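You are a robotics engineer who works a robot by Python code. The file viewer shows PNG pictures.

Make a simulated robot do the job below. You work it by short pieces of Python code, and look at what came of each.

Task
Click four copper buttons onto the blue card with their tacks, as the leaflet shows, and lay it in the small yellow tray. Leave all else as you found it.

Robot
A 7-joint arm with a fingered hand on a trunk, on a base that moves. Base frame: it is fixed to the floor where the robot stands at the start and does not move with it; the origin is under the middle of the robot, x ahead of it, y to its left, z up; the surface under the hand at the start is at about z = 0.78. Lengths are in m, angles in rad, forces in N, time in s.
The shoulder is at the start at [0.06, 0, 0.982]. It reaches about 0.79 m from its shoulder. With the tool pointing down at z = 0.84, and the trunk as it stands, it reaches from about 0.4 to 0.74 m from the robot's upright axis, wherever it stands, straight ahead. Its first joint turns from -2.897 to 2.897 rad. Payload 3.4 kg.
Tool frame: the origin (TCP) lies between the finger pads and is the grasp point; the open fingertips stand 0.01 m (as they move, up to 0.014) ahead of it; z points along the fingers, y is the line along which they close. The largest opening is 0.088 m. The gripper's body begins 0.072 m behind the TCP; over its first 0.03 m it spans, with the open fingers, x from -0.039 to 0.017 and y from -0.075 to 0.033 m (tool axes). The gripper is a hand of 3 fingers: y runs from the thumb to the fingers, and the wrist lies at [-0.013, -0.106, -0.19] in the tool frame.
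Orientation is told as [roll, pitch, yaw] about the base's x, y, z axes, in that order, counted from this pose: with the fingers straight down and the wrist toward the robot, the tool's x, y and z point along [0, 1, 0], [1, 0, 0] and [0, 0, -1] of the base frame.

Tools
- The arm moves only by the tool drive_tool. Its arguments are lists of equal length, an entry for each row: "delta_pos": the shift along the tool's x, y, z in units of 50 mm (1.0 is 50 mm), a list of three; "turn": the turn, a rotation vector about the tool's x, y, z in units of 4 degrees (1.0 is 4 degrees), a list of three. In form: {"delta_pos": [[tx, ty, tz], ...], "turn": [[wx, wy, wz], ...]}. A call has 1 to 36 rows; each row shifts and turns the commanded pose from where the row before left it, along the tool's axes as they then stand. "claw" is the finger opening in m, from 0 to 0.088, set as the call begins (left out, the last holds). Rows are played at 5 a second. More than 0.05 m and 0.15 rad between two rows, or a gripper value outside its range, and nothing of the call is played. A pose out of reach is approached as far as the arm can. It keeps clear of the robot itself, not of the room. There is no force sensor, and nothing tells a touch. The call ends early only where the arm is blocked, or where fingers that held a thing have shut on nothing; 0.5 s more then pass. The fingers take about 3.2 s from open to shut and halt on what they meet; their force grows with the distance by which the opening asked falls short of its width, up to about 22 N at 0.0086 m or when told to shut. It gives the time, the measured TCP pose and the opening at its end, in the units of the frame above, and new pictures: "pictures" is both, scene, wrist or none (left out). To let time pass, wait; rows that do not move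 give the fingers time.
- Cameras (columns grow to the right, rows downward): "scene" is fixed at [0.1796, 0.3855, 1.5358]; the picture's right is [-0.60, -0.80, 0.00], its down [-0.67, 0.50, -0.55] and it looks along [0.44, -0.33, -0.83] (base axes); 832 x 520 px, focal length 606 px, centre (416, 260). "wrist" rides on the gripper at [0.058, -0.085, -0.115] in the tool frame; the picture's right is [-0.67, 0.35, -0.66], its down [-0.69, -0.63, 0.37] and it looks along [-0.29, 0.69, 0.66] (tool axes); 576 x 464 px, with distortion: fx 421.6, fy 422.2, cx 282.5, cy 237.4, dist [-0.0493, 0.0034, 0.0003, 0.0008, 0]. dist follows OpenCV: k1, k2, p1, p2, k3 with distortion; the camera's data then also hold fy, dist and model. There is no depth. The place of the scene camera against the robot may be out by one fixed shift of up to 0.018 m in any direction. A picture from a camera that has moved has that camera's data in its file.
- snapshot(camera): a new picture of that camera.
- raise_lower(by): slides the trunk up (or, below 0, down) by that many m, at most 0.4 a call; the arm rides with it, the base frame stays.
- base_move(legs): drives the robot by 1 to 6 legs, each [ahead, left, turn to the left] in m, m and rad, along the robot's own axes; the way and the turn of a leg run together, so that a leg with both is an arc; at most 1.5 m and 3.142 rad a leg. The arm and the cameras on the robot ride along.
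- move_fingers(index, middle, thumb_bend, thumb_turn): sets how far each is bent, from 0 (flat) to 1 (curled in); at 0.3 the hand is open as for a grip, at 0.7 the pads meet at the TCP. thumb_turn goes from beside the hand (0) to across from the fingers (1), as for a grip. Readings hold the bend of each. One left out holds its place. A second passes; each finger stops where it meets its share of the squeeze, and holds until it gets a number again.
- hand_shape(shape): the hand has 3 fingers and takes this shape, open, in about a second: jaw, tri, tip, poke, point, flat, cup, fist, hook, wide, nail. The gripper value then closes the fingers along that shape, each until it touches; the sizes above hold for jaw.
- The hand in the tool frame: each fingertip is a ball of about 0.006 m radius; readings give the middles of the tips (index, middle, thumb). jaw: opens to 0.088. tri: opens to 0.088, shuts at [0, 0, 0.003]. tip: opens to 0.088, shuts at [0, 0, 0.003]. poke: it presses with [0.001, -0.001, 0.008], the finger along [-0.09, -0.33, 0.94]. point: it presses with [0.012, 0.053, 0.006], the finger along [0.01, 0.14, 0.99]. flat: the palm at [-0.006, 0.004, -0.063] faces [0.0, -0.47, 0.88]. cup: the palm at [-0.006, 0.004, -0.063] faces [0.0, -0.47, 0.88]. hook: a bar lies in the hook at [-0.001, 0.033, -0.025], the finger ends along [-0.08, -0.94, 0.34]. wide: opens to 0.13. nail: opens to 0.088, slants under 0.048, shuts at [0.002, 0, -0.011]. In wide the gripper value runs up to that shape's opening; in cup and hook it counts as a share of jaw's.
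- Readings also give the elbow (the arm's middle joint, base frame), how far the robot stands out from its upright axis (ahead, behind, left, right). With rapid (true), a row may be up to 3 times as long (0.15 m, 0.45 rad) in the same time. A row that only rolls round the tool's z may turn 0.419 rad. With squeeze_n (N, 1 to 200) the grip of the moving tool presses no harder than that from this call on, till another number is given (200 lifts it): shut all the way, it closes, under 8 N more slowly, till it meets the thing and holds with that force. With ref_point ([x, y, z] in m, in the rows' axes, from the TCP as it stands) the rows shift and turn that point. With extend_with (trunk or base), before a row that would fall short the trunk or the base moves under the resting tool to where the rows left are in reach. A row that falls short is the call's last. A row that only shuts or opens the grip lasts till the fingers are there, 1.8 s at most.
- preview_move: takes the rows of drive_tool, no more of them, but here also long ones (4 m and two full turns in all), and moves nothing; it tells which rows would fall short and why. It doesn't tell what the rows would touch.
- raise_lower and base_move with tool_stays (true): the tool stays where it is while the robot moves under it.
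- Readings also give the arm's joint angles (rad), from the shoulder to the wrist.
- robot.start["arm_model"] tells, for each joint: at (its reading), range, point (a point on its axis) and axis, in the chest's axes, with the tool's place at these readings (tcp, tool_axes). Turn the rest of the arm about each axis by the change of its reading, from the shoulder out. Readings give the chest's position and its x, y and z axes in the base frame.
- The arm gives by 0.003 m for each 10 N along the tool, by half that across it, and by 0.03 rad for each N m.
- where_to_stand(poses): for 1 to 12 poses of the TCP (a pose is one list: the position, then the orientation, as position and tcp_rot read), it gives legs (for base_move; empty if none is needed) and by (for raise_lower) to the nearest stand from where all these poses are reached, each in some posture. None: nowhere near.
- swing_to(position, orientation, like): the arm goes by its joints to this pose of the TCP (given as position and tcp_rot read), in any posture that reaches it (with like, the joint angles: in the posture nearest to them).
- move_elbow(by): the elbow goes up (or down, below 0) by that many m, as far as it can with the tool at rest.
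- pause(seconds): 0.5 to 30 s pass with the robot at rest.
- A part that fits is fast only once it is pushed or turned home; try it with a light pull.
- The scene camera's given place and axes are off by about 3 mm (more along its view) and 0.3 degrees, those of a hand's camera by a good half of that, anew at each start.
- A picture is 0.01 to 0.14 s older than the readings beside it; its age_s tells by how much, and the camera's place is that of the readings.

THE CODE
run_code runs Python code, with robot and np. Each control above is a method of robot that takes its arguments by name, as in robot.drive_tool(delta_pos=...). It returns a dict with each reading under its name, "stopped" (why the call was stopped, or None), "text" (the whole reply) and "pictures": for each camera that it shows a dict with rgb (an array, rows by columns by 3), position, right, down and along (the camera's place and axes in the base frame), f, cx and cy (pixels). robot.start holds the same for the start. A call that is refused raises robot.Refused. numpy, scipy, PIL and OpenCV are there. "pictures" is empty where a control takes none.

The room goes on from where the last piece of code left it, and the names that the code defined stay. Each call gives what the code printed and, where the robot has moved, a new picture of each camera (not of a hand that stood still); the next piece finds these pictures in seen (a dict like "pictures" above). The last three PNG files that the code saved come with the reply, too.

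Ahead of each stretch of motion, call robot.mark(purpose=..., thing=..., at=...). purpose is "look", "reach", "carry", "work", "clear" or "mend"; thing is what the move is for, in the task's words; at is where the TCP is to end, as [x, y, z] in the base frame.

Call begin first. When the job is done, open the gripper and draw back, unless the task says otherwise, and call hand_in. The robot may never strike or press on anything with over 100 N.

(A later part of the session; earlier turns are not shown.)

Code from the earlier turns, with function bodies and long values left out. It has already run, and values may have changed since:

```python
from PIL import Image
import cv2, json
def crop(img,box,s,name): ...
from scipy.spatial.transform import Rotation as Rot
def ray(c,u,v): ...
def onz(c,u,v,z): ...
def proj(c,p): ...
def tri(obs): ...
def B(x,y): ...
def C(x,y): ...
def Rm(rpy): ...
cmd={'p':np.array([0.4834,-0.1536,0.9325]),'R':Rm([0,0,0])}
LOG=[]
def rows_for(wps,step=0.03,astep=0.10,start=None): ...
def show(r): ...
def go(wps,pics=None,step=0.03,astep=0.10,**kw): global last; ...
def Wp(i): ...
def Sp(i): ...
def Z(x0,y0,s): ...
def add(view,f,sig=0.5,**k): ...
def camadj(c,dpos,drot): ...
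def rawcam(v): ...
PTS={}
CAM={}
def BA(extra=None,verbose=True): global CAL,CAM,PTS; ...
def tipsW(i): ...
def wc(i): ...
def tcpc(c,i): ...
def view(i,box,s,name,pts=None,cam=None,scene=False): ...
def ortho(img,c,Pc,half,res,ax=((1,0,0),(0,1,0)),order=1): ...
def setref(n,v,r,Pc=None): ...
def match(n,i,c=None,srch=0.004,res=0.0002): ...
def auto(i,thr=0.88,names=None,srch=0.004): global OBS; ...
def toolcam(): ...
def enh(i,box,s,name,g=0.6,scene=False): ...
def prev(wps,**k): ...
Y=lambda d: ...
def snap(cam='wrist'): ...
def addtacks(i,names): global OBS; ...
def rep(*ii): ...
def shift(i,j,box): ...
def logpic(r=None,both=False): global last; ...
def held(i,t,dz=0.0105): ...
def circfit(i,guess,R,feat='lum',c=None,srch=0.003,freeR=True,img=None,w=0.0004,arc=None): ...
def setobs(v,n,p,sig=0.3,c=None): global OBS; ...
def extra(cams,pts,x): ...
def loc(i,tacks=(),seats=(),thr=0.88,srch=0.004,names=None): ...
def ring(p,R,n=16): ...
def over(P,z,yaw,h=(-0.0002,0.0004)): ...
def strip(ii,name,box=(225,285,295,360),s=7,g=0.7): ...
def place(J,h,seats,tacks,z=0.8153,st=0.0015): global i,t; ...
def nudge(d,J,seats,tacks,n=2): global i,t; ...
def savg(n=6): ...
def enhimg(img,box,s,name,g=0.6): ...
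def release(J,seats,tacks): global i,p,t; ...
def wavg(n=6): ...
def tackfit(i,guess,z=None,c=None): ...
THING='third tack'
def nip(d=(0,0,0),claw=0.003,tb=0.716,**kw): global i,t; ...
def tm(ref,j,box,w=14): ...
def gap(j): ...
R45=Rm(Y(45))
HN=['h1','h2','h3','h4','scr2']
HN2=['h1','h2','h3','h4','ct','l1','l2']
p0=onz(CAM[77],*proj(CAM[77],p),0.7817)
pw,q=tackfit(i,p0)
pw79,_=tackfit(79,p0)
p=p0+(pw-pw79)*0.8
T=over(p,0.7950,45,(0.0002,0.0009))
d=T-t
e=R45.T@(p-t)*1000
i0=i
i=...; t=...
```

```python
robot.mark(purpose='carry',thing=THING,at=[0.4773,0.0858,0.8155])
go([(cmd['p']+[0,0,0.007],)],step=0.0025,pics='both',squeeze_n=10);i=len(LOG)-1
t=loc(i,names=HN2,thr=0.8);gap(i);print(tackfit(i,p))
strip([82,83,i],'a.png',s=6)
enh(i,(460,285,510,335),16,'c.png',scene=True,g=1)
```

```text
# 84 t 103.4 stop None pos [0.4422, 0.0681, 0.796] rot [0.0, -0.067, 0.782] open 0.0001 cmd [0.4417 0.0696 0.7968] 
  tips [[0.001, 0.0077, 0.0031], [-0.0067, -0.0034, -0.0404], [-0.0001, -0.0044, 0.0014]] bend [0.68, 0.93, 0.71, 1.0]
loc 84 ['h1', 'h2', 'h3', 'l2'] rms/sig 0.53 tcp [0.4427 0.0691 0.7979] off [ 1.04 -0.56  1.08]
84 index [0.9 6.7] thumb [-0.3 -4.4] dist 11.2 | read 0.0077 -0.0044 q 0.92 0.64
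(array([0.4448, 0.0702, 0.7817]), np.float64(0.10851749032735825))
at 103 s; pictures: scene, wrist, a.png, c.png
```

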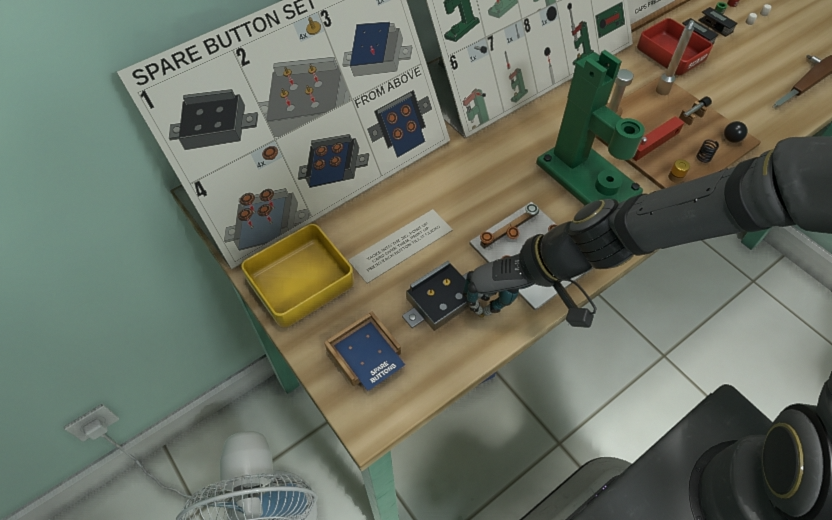

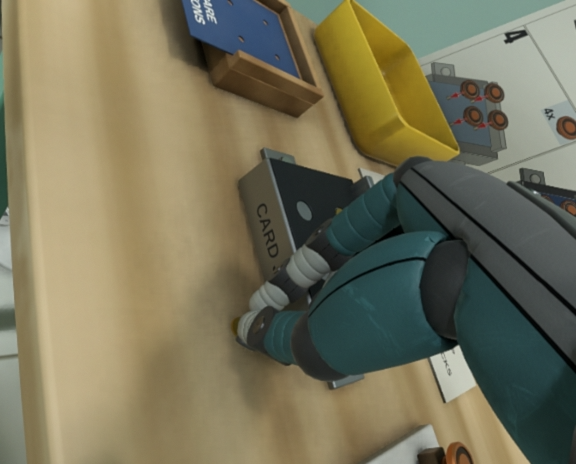

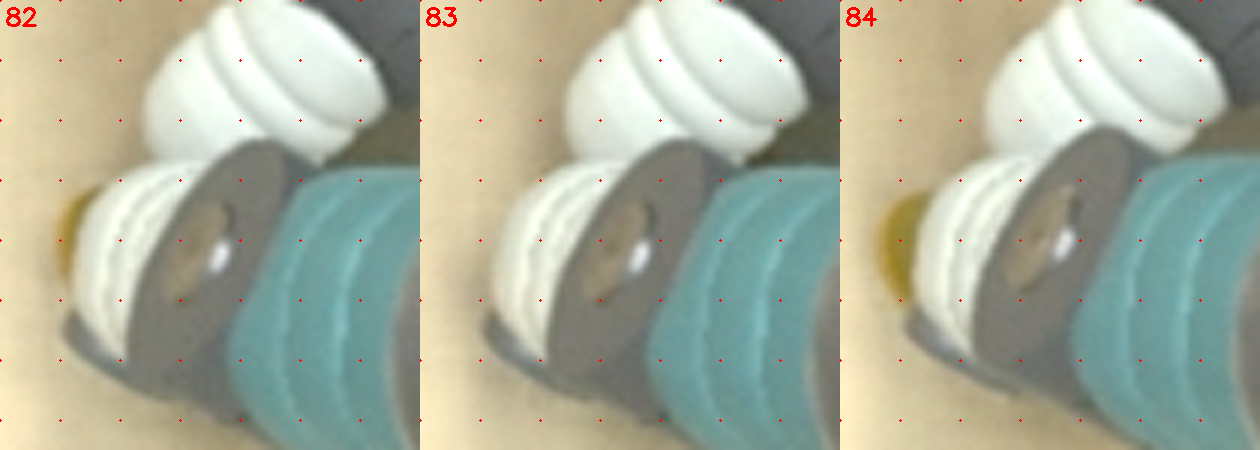

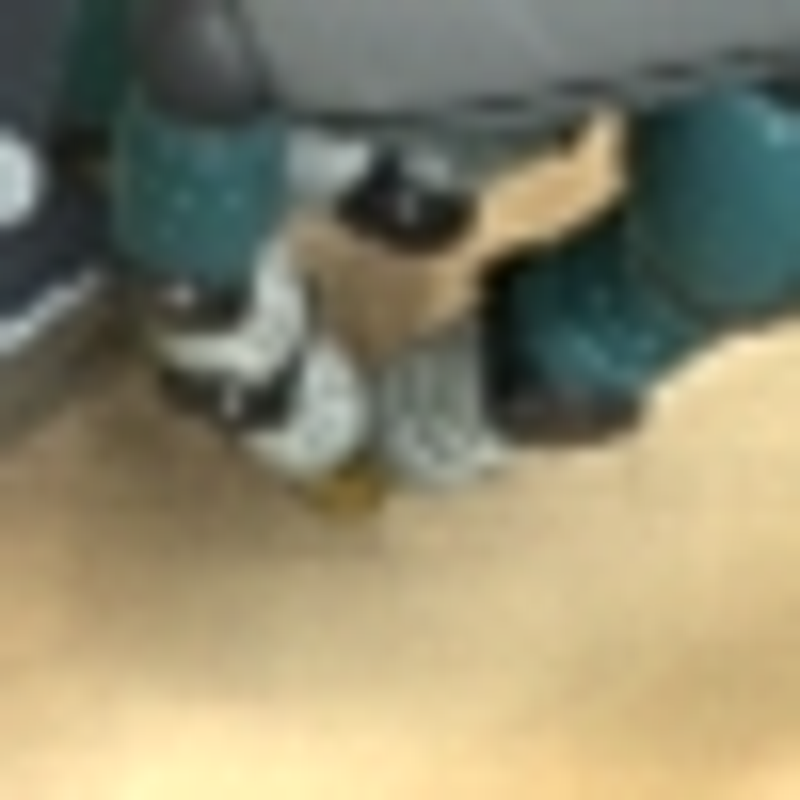

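```python
p=np.array([0.4445,0.0701,0.7817])
robot.mark(purpose='mend',thing='third tack',at=[0.444,0.0697,0.791])
r=robot.move_fingers(thumb_bend=0.701)
RP=Rm(Y(45))@Rot.from_rotvec([np.radians(3),0,0]).as_matrix()
T=over(p,0.7965,45,(0.0002,0.0002));d=T-t;print(d)
r=go([(cmd['p']+d,RP)]*2,astep=0.07,pics='wrist');i=len(LOG)-1;gap(i)
t=loc(i,names=HN2,thr=0.8);e=R45.T@(p-t)*1000;print('rel',e,R45.T@(tackfit(i,p)[0]-t)*1000)
strip([15,78,i],'a.png',s=6)
```

```text
[ 0.0018  0.0007 -0.0014]
# 85 t 105.1 stop None pos [0.4439, 0.0707, 0.7957] rot [-0.001, 0.058, 0.782] open 0.0001 cmd [0.4435 0.0704 0.7954] 
  tips [[0.001, 0.0077, 0.0031], [-0.0067, -0.0034, -0.0404], [-0.0007, -0.0075, 0.0021]] bend [0.68, 0.93, 0.69, 1.0]
85 index [0.9 6.5] thumb [-0.2 -6.5] dist 13.1 | read 0.0077 -0.0075 q 0.89 0.82
loc 85 ['h2', 'h3', 'l2'] rms/sig 0.21 tcp [0.4435 0.0708 0.796 ] off [0.09 0.37 0.62]
rel [-1.1317  0.2118 14.3367] [-0.756   0.2826 14.3367]
at 105 s; pictures: scene, wrist, a.png
```

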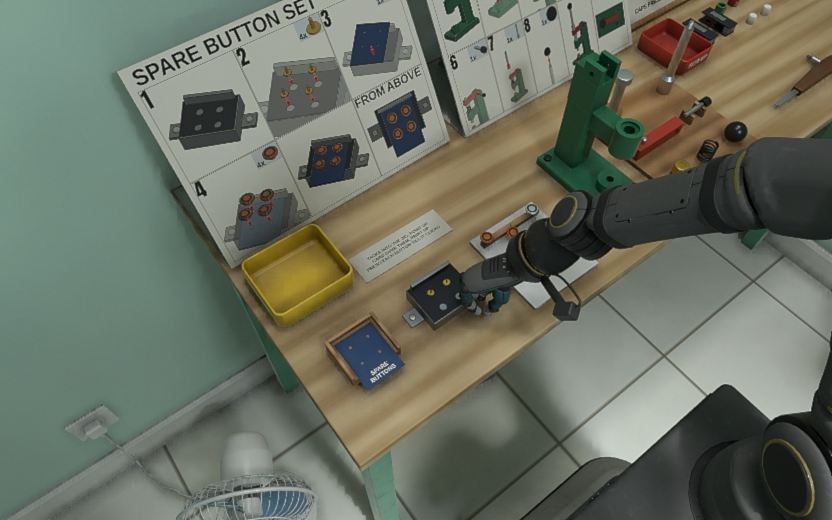

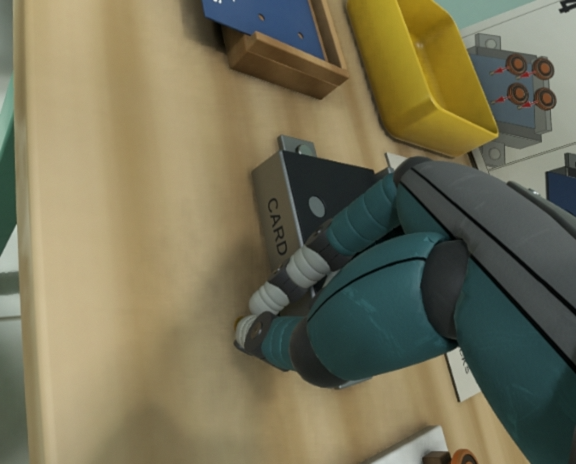

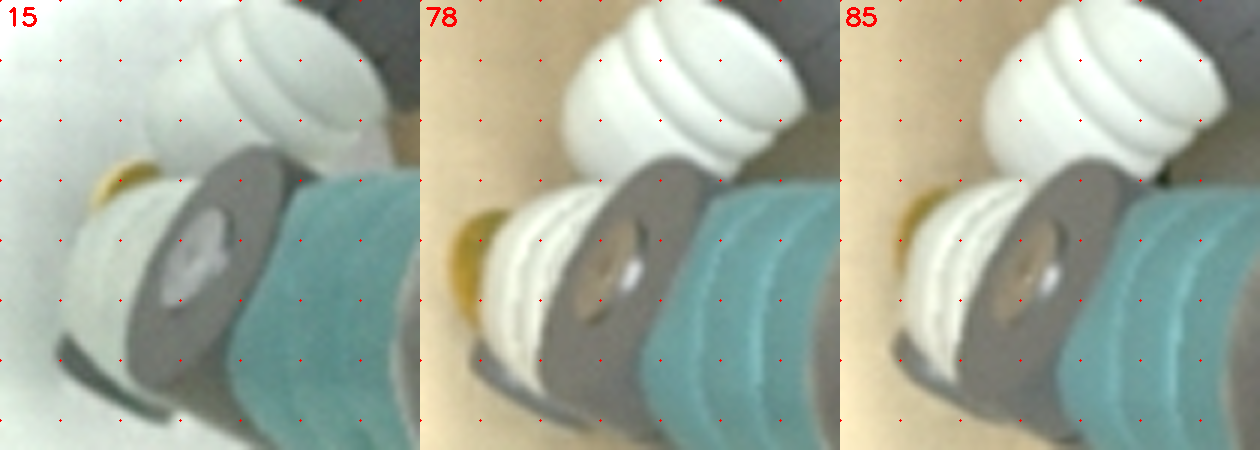

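```python
p=np.array([0.4444,0.0703,0.7817])
q=cmd['p']+[0.0008,-0.0008,-0.0003]
r=go([(q,)]*2,pics='wrist');i=i0=len(LOG)-1
t=loc(i,names=HN2,thr=0.8);e=R45.T@(p-t)*1000;print('rel',e,R45.T@(tackfit(i,p)[0]-t)*1000)
if abs(e[0]-0.2)<0.65 and abs(e[1]-0.1)<1:
    r=go([(cmd['p']+[0,0,0.7898-t[2]],)],step=0.0015,pics='wrist');i=len(LOG)-1;gap(i)
    t=loc(i,names=HN2,thr=0.8);print('rel',R45.T@(p-t)*1000)
strip([63,i0,i],'a.png',s=6)
```

```text
# 86 t 105.6 stop None pos [0.445, 0.0685, 0.7956] rot [-0.001, 0.058, 0.782] open 0.0001 cmd [0.4443 0.0696 0.7951] 
  tips [[0.001, 0.0077, 0.0031], [-0.0067, -0.0034, -0.0404], [-0.0007, -0.0075, 0.0021]] bend [0.68, 0.93, 0.69, 1.0]
loc 86 ['h2', 'l2'] rms/sig 0.8 tcp [0.4446 0.0683 0.7957] off [ 0.37 -1.23  0.62]
rel [ 1.5419  1.2162 14.0403] [ 1.0746  1.3507 14.0403]
at 106 s; pictures: scene, wrist, a.png
```

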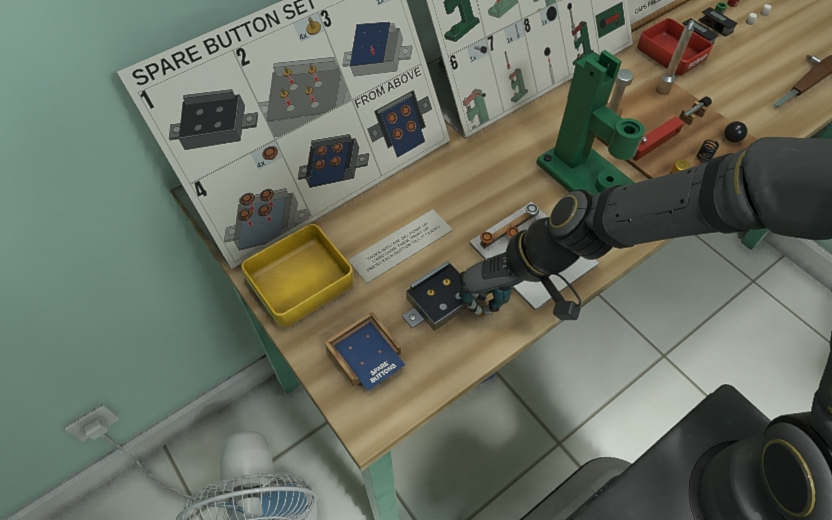

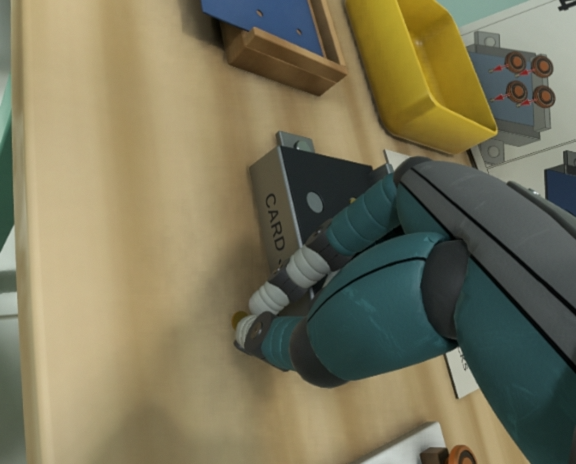

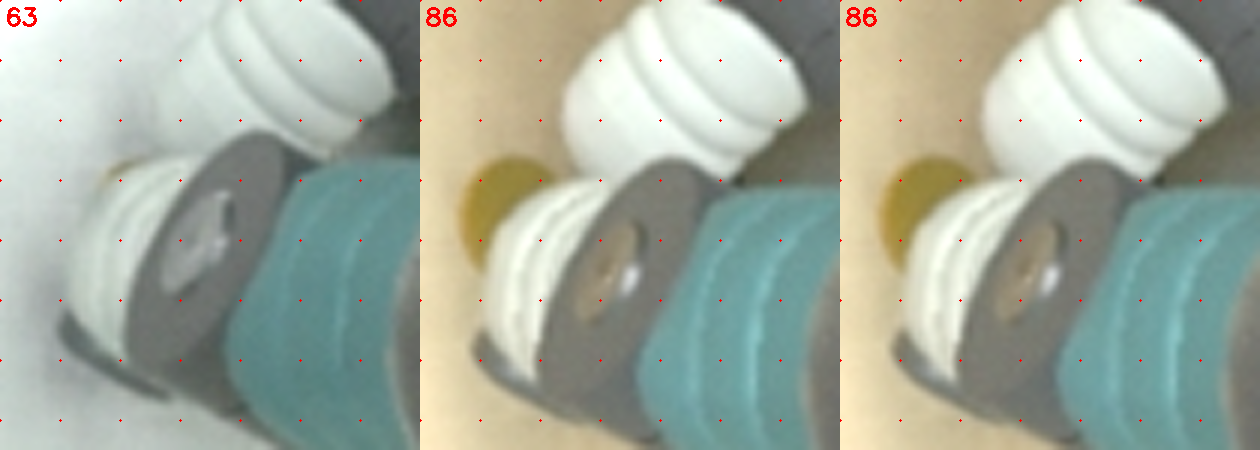

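```python
p=tackfit(i,p)[0];print(p)
q=cmd['p']+[0.0002,0.001,-0.001]
r=go([(q,)]*2,pics='wrist');i=i0=len(LOG)-1
t=loc(i,names=HN2,thr=0.8);e=R45.T@(p-t)*1000;print('rel',e,R45.T@(tackfit(i,p)[0]-t)*1000)
if abs(e[0]-0.2)<0.65 and abs(e[1]-0.1)<1:
    r=go([(cmd['p']+[0,0,0.7898-t[2]],)],step=0.0015,pics='wrist');i=len(LOG)-1;gap(i)
    t=loc(i,names=HN2,thr=0.8);print('rel',R45.T@(p-t)*1000)
strip([63,i0,i],'a.png',s=6)
```

```text
[0.4448 0.0701 0.7817]
# 87 t 106.1 stop None pos [0.4451, 0.0697, 0.7937] rot [-0.001, 0.058, 0.782] open 0.0001 cmd [0.4445 0.0706 0.7941] 
  tips [[0.001, 0.0077, 0.0031], [-0.0067, -0.0034, -0.0404], [-0.0007, -0.0075, 0.0021]] bend [0.68, 0.93, 0.69, 1.0]
loc 87 ['h2', 'l2'] rms/sig 0.42 tcp [0.4444 0.0704 0.795 ] off [-0.06 -0.18  0.85]
rel [-0.5348  0.0676 13.2635] [ 0.1184  0.0362 13.2635]
at 106 s; pictures: scene, wrist, a.png
```

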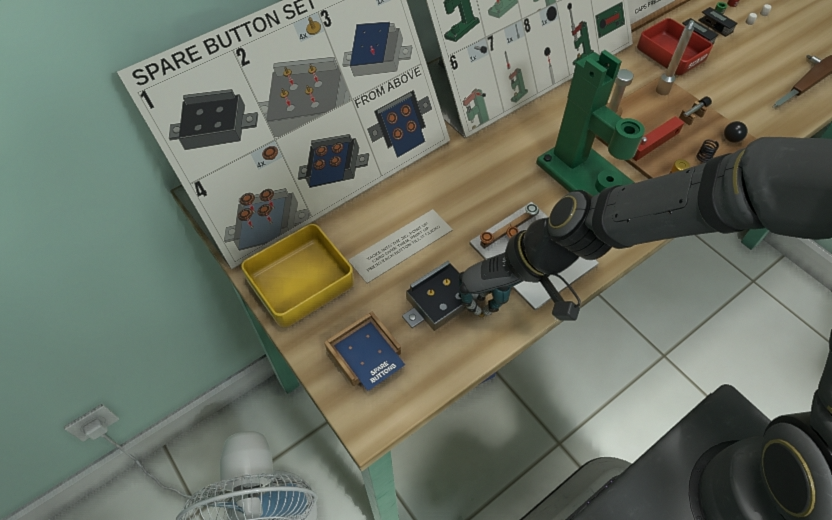

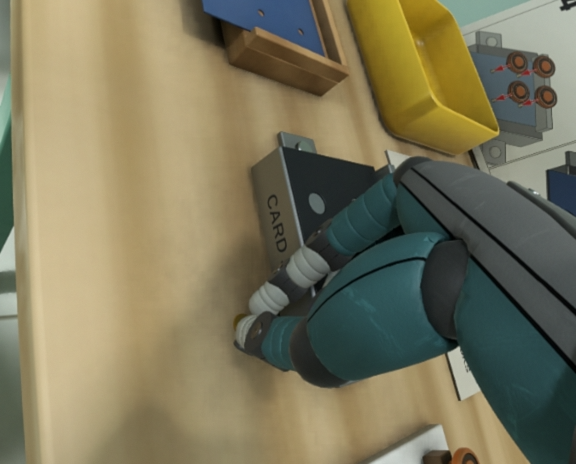

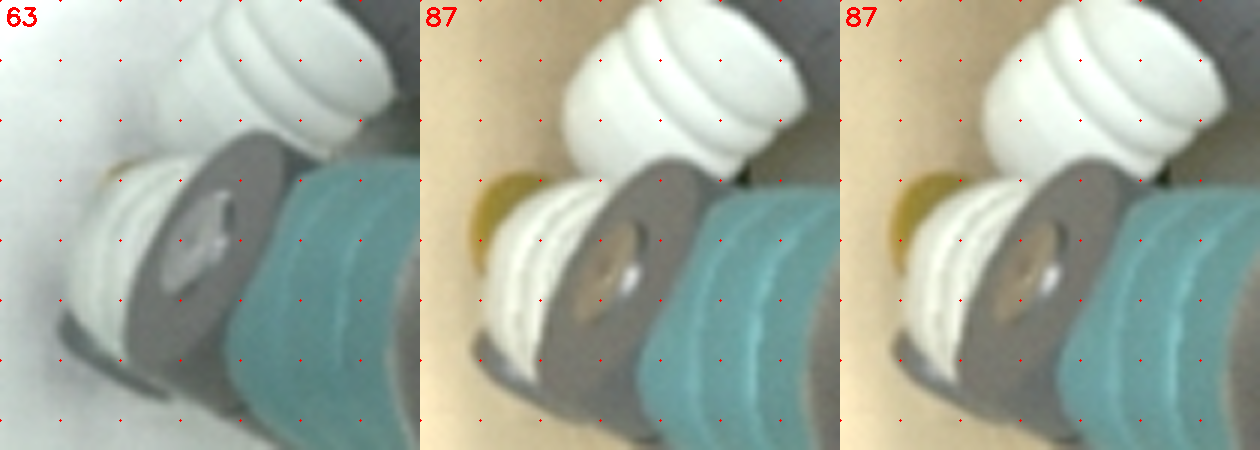

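```python
p=tackfit(i,p)[0]
r=go([(cmd['p']+[-0.0002,0.00015,0.7898-t[2]],)],step=0.0015,pics='wrist');i=len(LOG)-1;gap(i)
t=loc(i,names=HN2,thr=0.8);print('rel',R45.T@(p-t)*1000,R45.T@(tackfit(i,p)[0]-t)*1000)
strip([63,i0,i],'a.png',s=6)
```

```text
# 88 t 107.1 stop None pos [0.4451, 0.0689, 0.7906] rot [-0.004, 0.056, 0.782] open 0.0001 cmd [0.4443 0.0707 0.789 ] 
  tips [[0.001, 0.0077, 0.0031], [-0.0067, -0.0034, -0.0404], [-0.0007, -0.0075, 0.0021]] bend [0.68, 0.93, 0.69, 1.0]
88 index [0.9 6.6] thumb [ 0.1 -6.6] dist 13.3 | read 0.0077 -0.0075 q 0.88 0.79
loc 88 ['h2', 'l2'] rms/sig 0.35 tcp [0.445  0.07   0.7915] off [ 0.75 -0.74  2.57]
rel [ 0.8413 -0.1115  9.8254] [0.25   0.7094 9.8254]
at 107 s; pictures: scene, wrist, a.png
```

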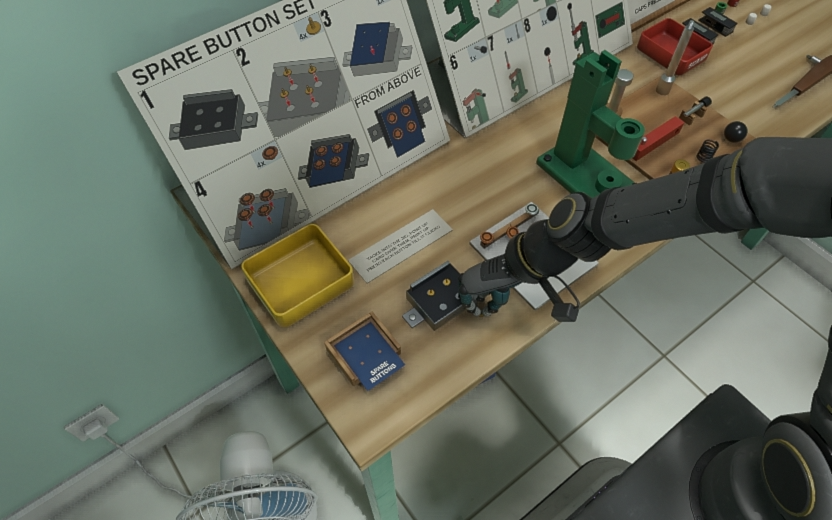

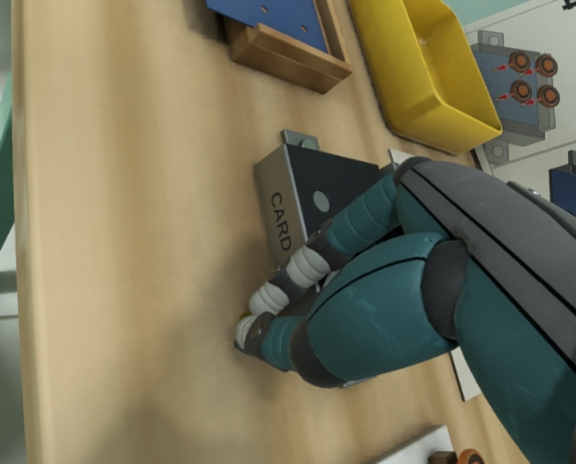

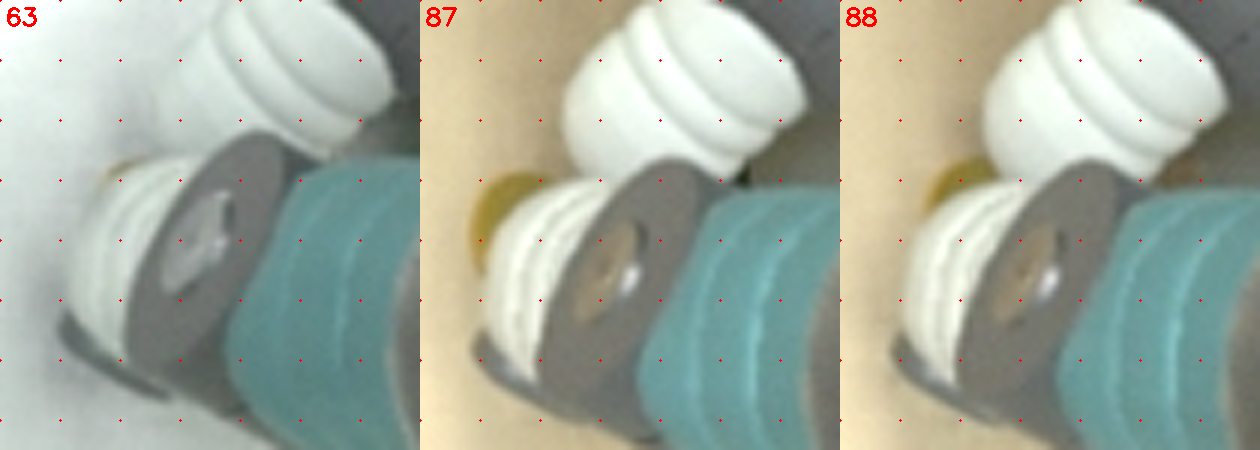

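```python
r=robot.move_fingers(thumb_bend=0.706);i0=logpic(r);gap(i0)
robot.mark(purpose='carry',thing=THING,at=[0.4773,0.0858,0.8155])
go([(cmd['p']+[0,0,0.006],)],step=0.002,pics='both');i=len(LOG)-1
t=loc(i,names=HN2,thr=0.8);gap(i);print(held(i,t))
strip([88,i0,i],'a.png',s=6)
enh(i,(460,285,510,335),16,'c.png',scene=True,g=1)
```

```text
# 89 t 108.1 stop None pos [0.4451, 0.0689, 0.7906] rot [-0.004, 0.056, 0.782] open 0.0001 cmd [0.4443 0.0707 0.789 ] 
  tips [[0.001, 0.0077, 0.0031], [-0.0067, -0.0034, -0.0404], [-0.0007, -0.0075, 0.0021]] bend [0.68, 0.93, 0.69, 1.0]
89 index [0.9 6.6] thumb [ 0.1 -6.6] dist 13.3 | read 0.0077 -0.0075 q 0.88 0.79
# 90 t 109.3 stop None pos [0.4445, 0.07, 0.7956] rot [-0.004, 0.056, 0.785] open 0.0001 cmd [0.4443 0.0707 0.795 ] 
  tips [[0.001, 0.0077, 0.0031], [-0.0067, -0.0034, -0.0404], [-0.0007, -0.0075, 0.0021]] bend [0.68, 0.93, 0.69, 1.0]
loc 90 ['h2', 'l2'] rms/sig 0.16 tcp [0.445  0.0707 0.7966] off [ 0.75 -0.02  1.66]
90 index [0.3 6.6] thumb [ 0.1 -6.6] dist 13.2 | read 0.0077 -0.0075 q 0.88 0.81
(array([0.0002, 0.0009, 0.0105]), np.float64(0.07094992697238922))
at 109 s; pictures: scene, wrist, a.png, c.png
```

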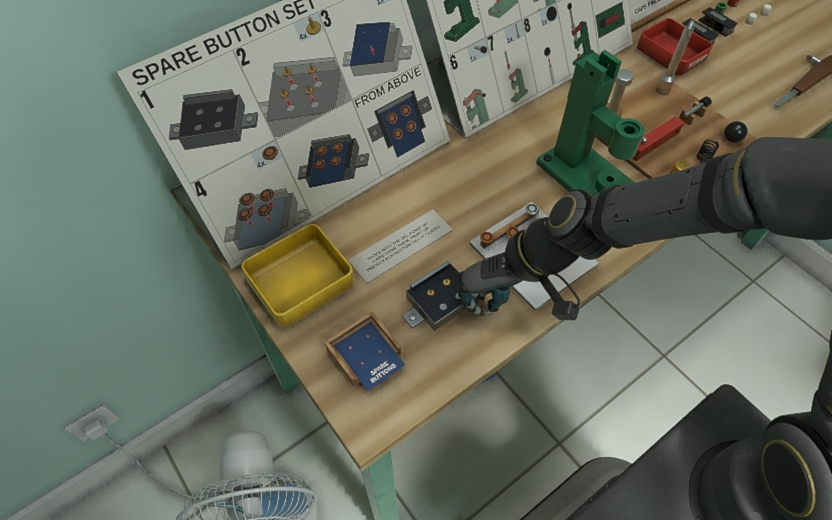

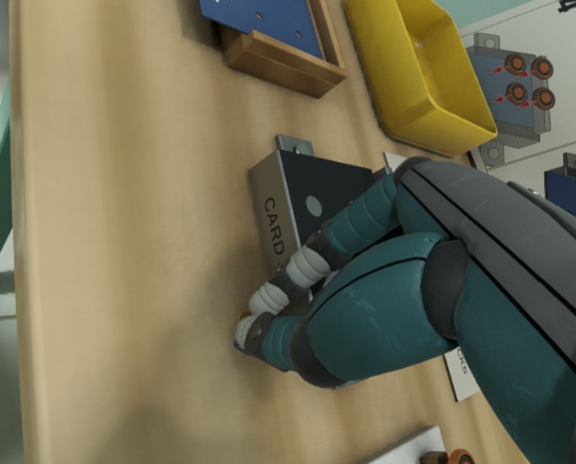

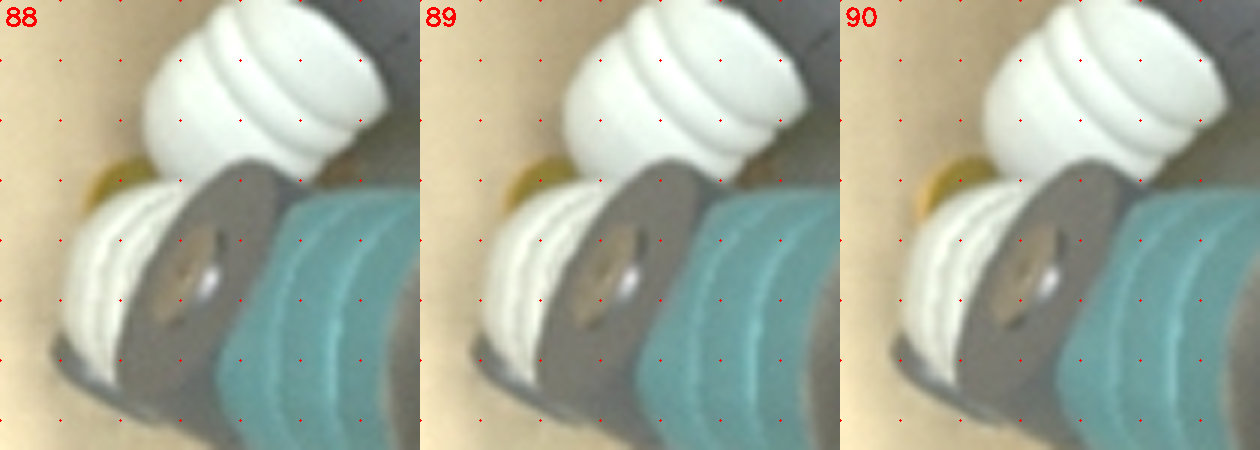

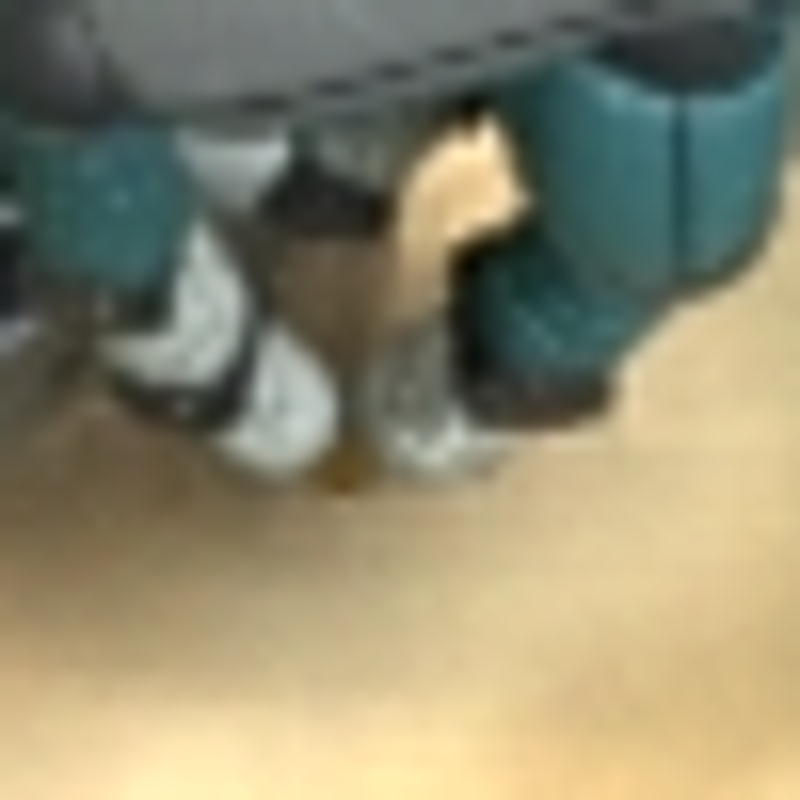

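```python
OFFJ=np.array([0.0005,-0.0004,0.0009])
J=PTS['j4'];T=over(J,0.8172,45,(0.0002,0.0005))
robot.mark(purpose='carry',thing=THING,at=[T[0],T[1],0.8155])
c=cmd['p'].copy()
r=go([(c+[0,0,0.005],),(c+[0.001,0.002,0.014],),(c+[0.005,0.008,0.022],),(c+[0.014,0.02,0.025],),(c+[0.025,0.034,0.024],),(T-OFFJ+[-0.002,-0.002,0.001],),(T-OFFJ,)],pics='both')
i=len(LOG)-1
t=loc(i,seats=['j3'],names=HN,srch=0.005);h,q=held(i,t);print('head',R45.T@RP@h*1000,q,'seat',R45.T@(J-t)*1000)
strip([18,90,i],'a.png',box=(225,295,270,345),s=10)
enh(i,(415,270,470,325),16,'c.png',scene=True)
```

```text
# 91 t 111.1 stop None pos [0.4773, 0.1132, 0.8158] rot [-0.003, 0.056, 0.785] open 0.0001 cmd [0.4767 0.1137 0.8163] 
  tips [[0.001, 0.0077, 0.0031], [-0.0067, -0.0034, -0.0404], [-0.0007, -0.0075, 0.0021]] bend [0.68, 0.93, 0.69, 1.0]
loc 91 ['h1', 'h2', 'h3', 'h4', 'scr2', 'j3'] rms/sig 0.58 tcp [0.4781 0.1131 0.817 ] off [ 1.42 -0.69  0.73]
head [ 0.5897  0.786  10.5222] 0.11743882298469543 seat [ 1.0589  0.0562 13.1923]
at 111 s; pictures: scene, wrist, a.png, c.png
```

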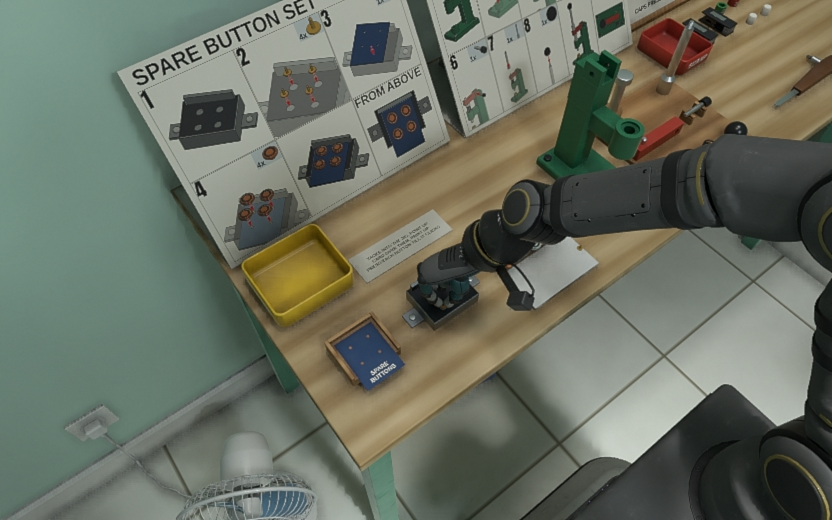

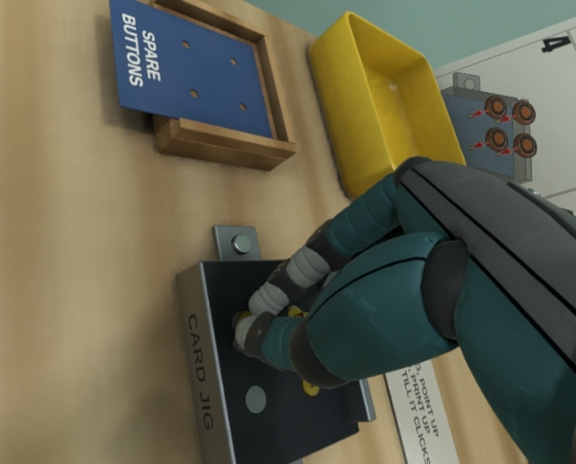

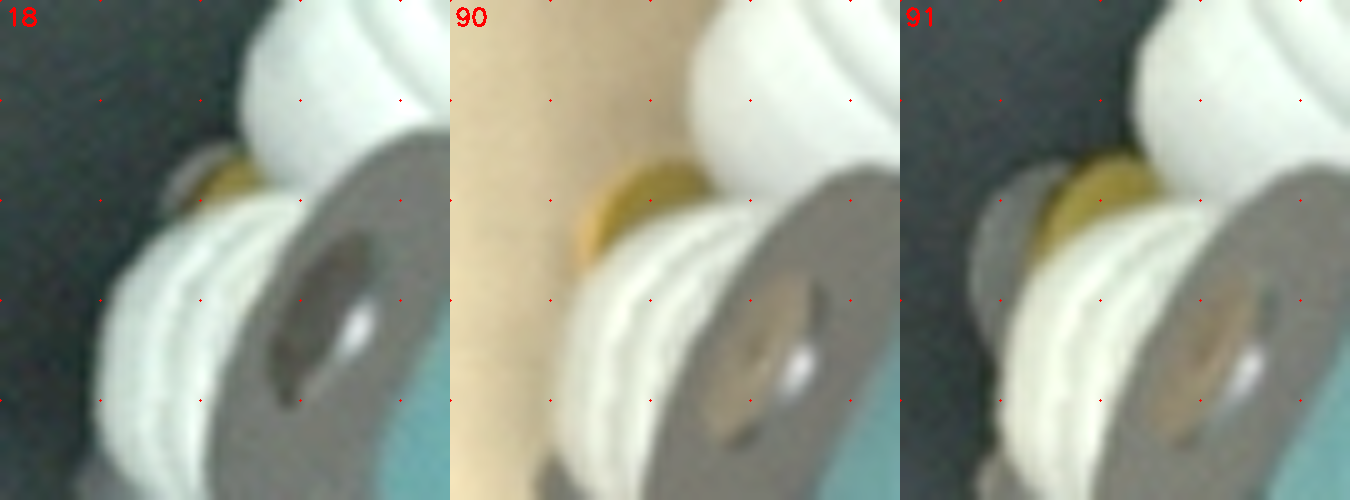

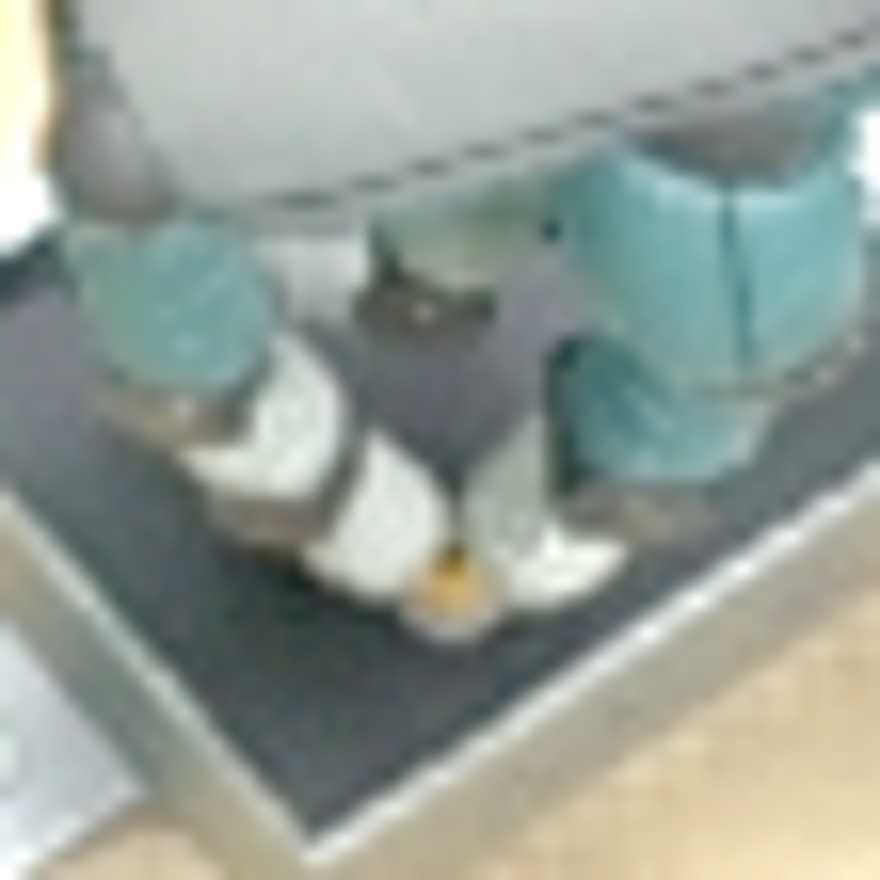

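```python
def nudge(d,J,seats,tacks,n=2,ref=18):
    global i,t
    q=cmd['p']+np.array(d)/1000;ip=i
    go([(q,)]*n,pics='wrist');i=len(LOG)-1
    t=loc(i,tacks,seats=seats,names=HN);h,q=held(i,t)
    print('head',R45.T@cmd['R']@h*1000,round(q,2),'seat',R45.T@(J-t)*1000)
    strip([ref,ip,i],'a.png',box=(225,295,270,345),s=10)
nudge([-0.4,0,-1.4],J,['j3'],[])
```

```text
# 92 t 111.7 stop None pos [0.4773, 0.1132, 0.8143] rot [-0.003, 0.056, 0.785] open 0.0001 cmd [0.4763 0.1137 0.8149] 
  tips [[0.001, 0.0077, 0.0031], [-0.0067, -0.0034, -0.0404], [-0.0007, -0.0075, 0.0021]] bend [0.68, 0.93, 0.69, 1.0]
loc 92 ['h2', 'h3', 'h4', 'scr2', 'j3'] rms/sig 0.52 tcp [0.4776 0.1135 0.8157] off [ 1.32 -0.22  0.84]
head [ 0.8711  0.6465 10.5222] 0.13 seat [ 0.3675  0.074  11.9035]
at 112 s; pictures: scene, wrist, a.png
```

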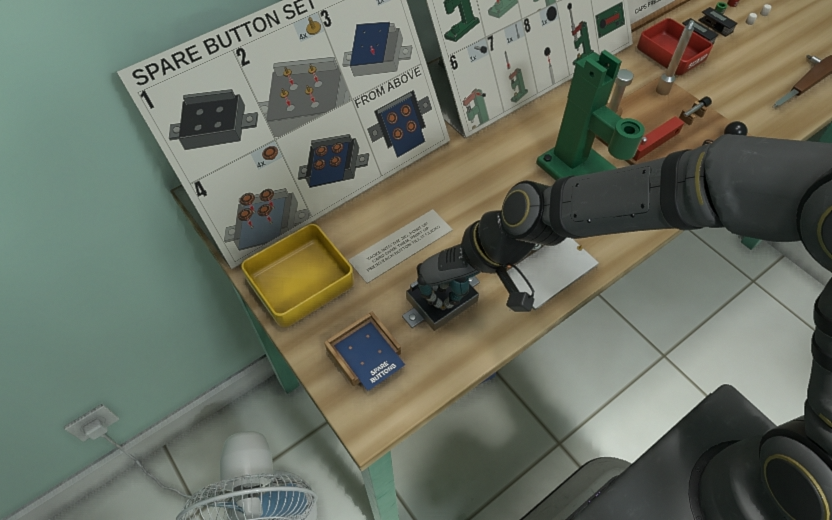

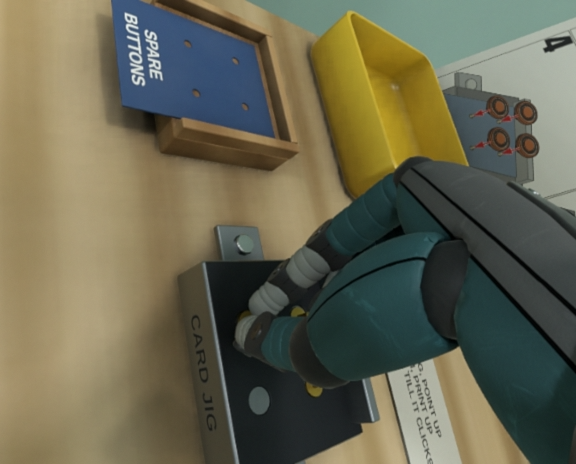

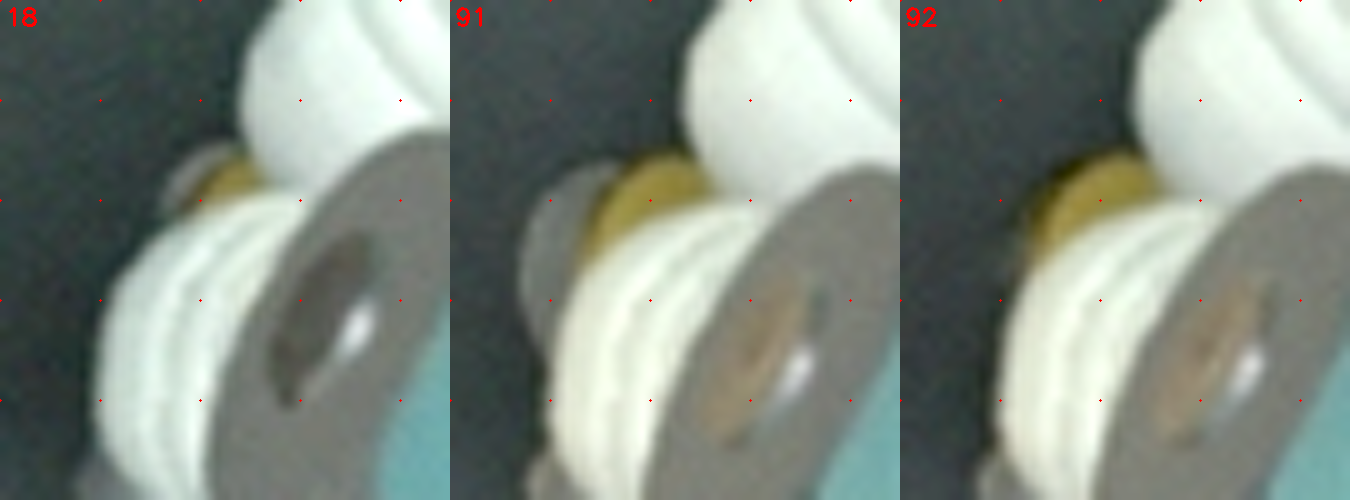

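```python
nudge([0,-0.3,-0.3],J,['j3'],[])
```

```text
# 93 t 112.2 stop None pos [0.4782, 0.1128, 0.8141] rot [-0.003, 0.056, 0.785] open 0.0001 cmd [0.4763 0.1134 0.8146] 
  tips [[0.001, 0.0077, 0.0031], [-0.0067, -0.0034, -0.0404], [-0.0007, -0.0075, 0.0021]] bend [0.68, 0.93, 0.69, 1.0]
loc 93 ['h1', 'h2', 'h3', 'h4', 'scr2', 'j3'] rms/sig 0.6 tcp [0.4769 0.113  0.8151] off [ 0.54 -0.47  0.53]
head [ 0.8016  1.1286 10.5222] 0.13 seat [ 0.2042  1.0155 11.2897]
at 112 s; pictures: scene, wrist, a.png
```

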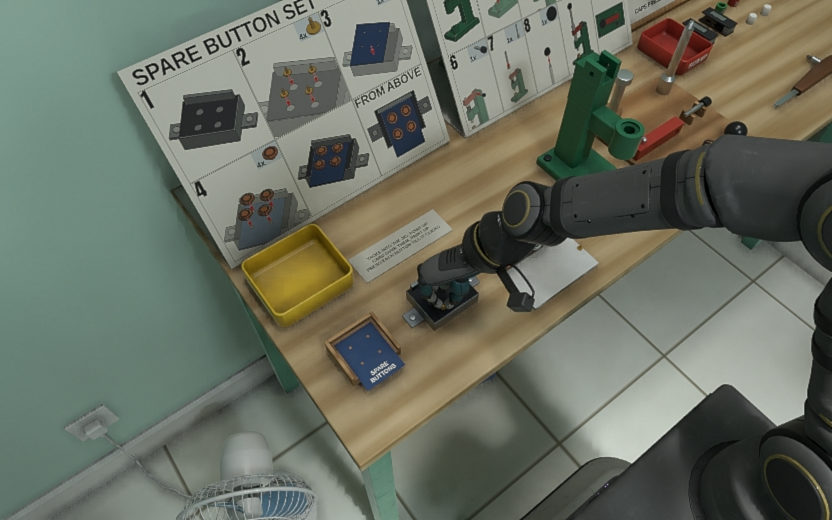

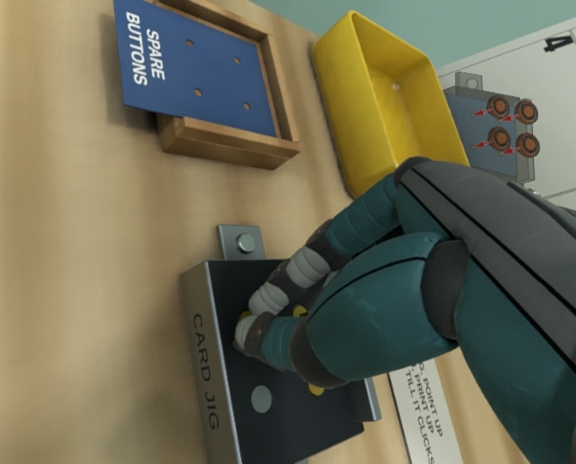

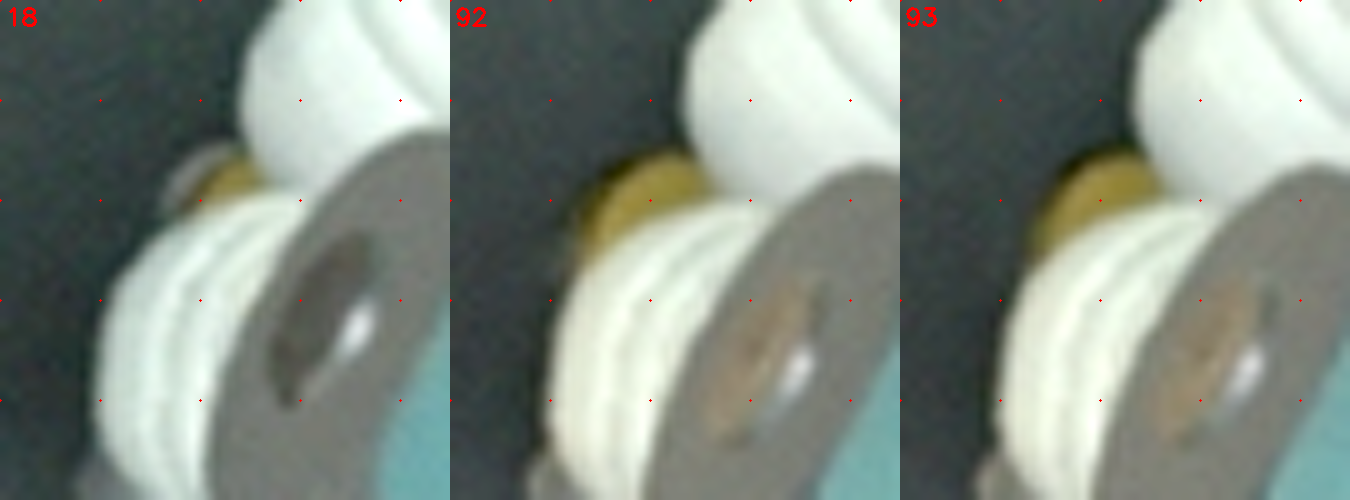

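```python
robot.mark(purpose='clear',thing='third tack',at=[0.478,0.114,0.83])
r=robot.move_fingers(thumb_bend=0.655);i=logpic(r,True)
def seatview(i,J,nm='b.png',s=18,img=None):
    u=proj(wc(i),J).astype(int);box=(int(u[0])-24,int(u[1])-24,int(u[0])+28,int(u[1])+22)
    im=np.asarray(Wp(i)['rgb'] if img is None else img,float)[box[1]:box[3],box[0]:box[2]];im=(255*np.clip(im/np.percentile(im,99),0,1)**0.6).astype(np.uint8)
    im=cv2.resize(im,None,fx=s,fy=s,interpolation=cv2.INTER_CUBIC)
    for q in (proj(wc(i),np.array(ring(J,0.00475)+[J+[0,0,0.0003],J+[0,0,0.0083]]))+.5-box[:2])*s: cv2.drawMarker(im,(int(round(q[0])),int(round(q[1]))),(255,0,0),cv2.MARKER_CROSS,12,1)
    if nm: Image.fromarray(im).save(nm)
    return im
t=loc(i,seats=['j3'],names=HN);seatview(i,J);enh(i,(415,270,470,325),16,'c.png',scene=True)
```

```text
# 94 t 113.0 stop None pos [0.4782, 0.1128, 0.8142] rot [-0.003, 0.056, 0.785] open 0.0037 cmd [0.4763 0.1134 0.8146] 
  tips [[0.001, 0.0077, 0.0031], [-0.0067, -0.0034, -0.0404], [0.0005, -0.0121, 0.0019]] bend [0.68, 0.93, 0.65, 1.0]
loc 94 ['h1', 'h2', 'h3', 'h4', 'scr2', 'j3'] rms/sig 0.59 tcp [0.4768 0.113  0.8152] off [ 0.5  -0.49  0.61]
at 113 s; pictures: scene, wrist, b.png, c.png
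```

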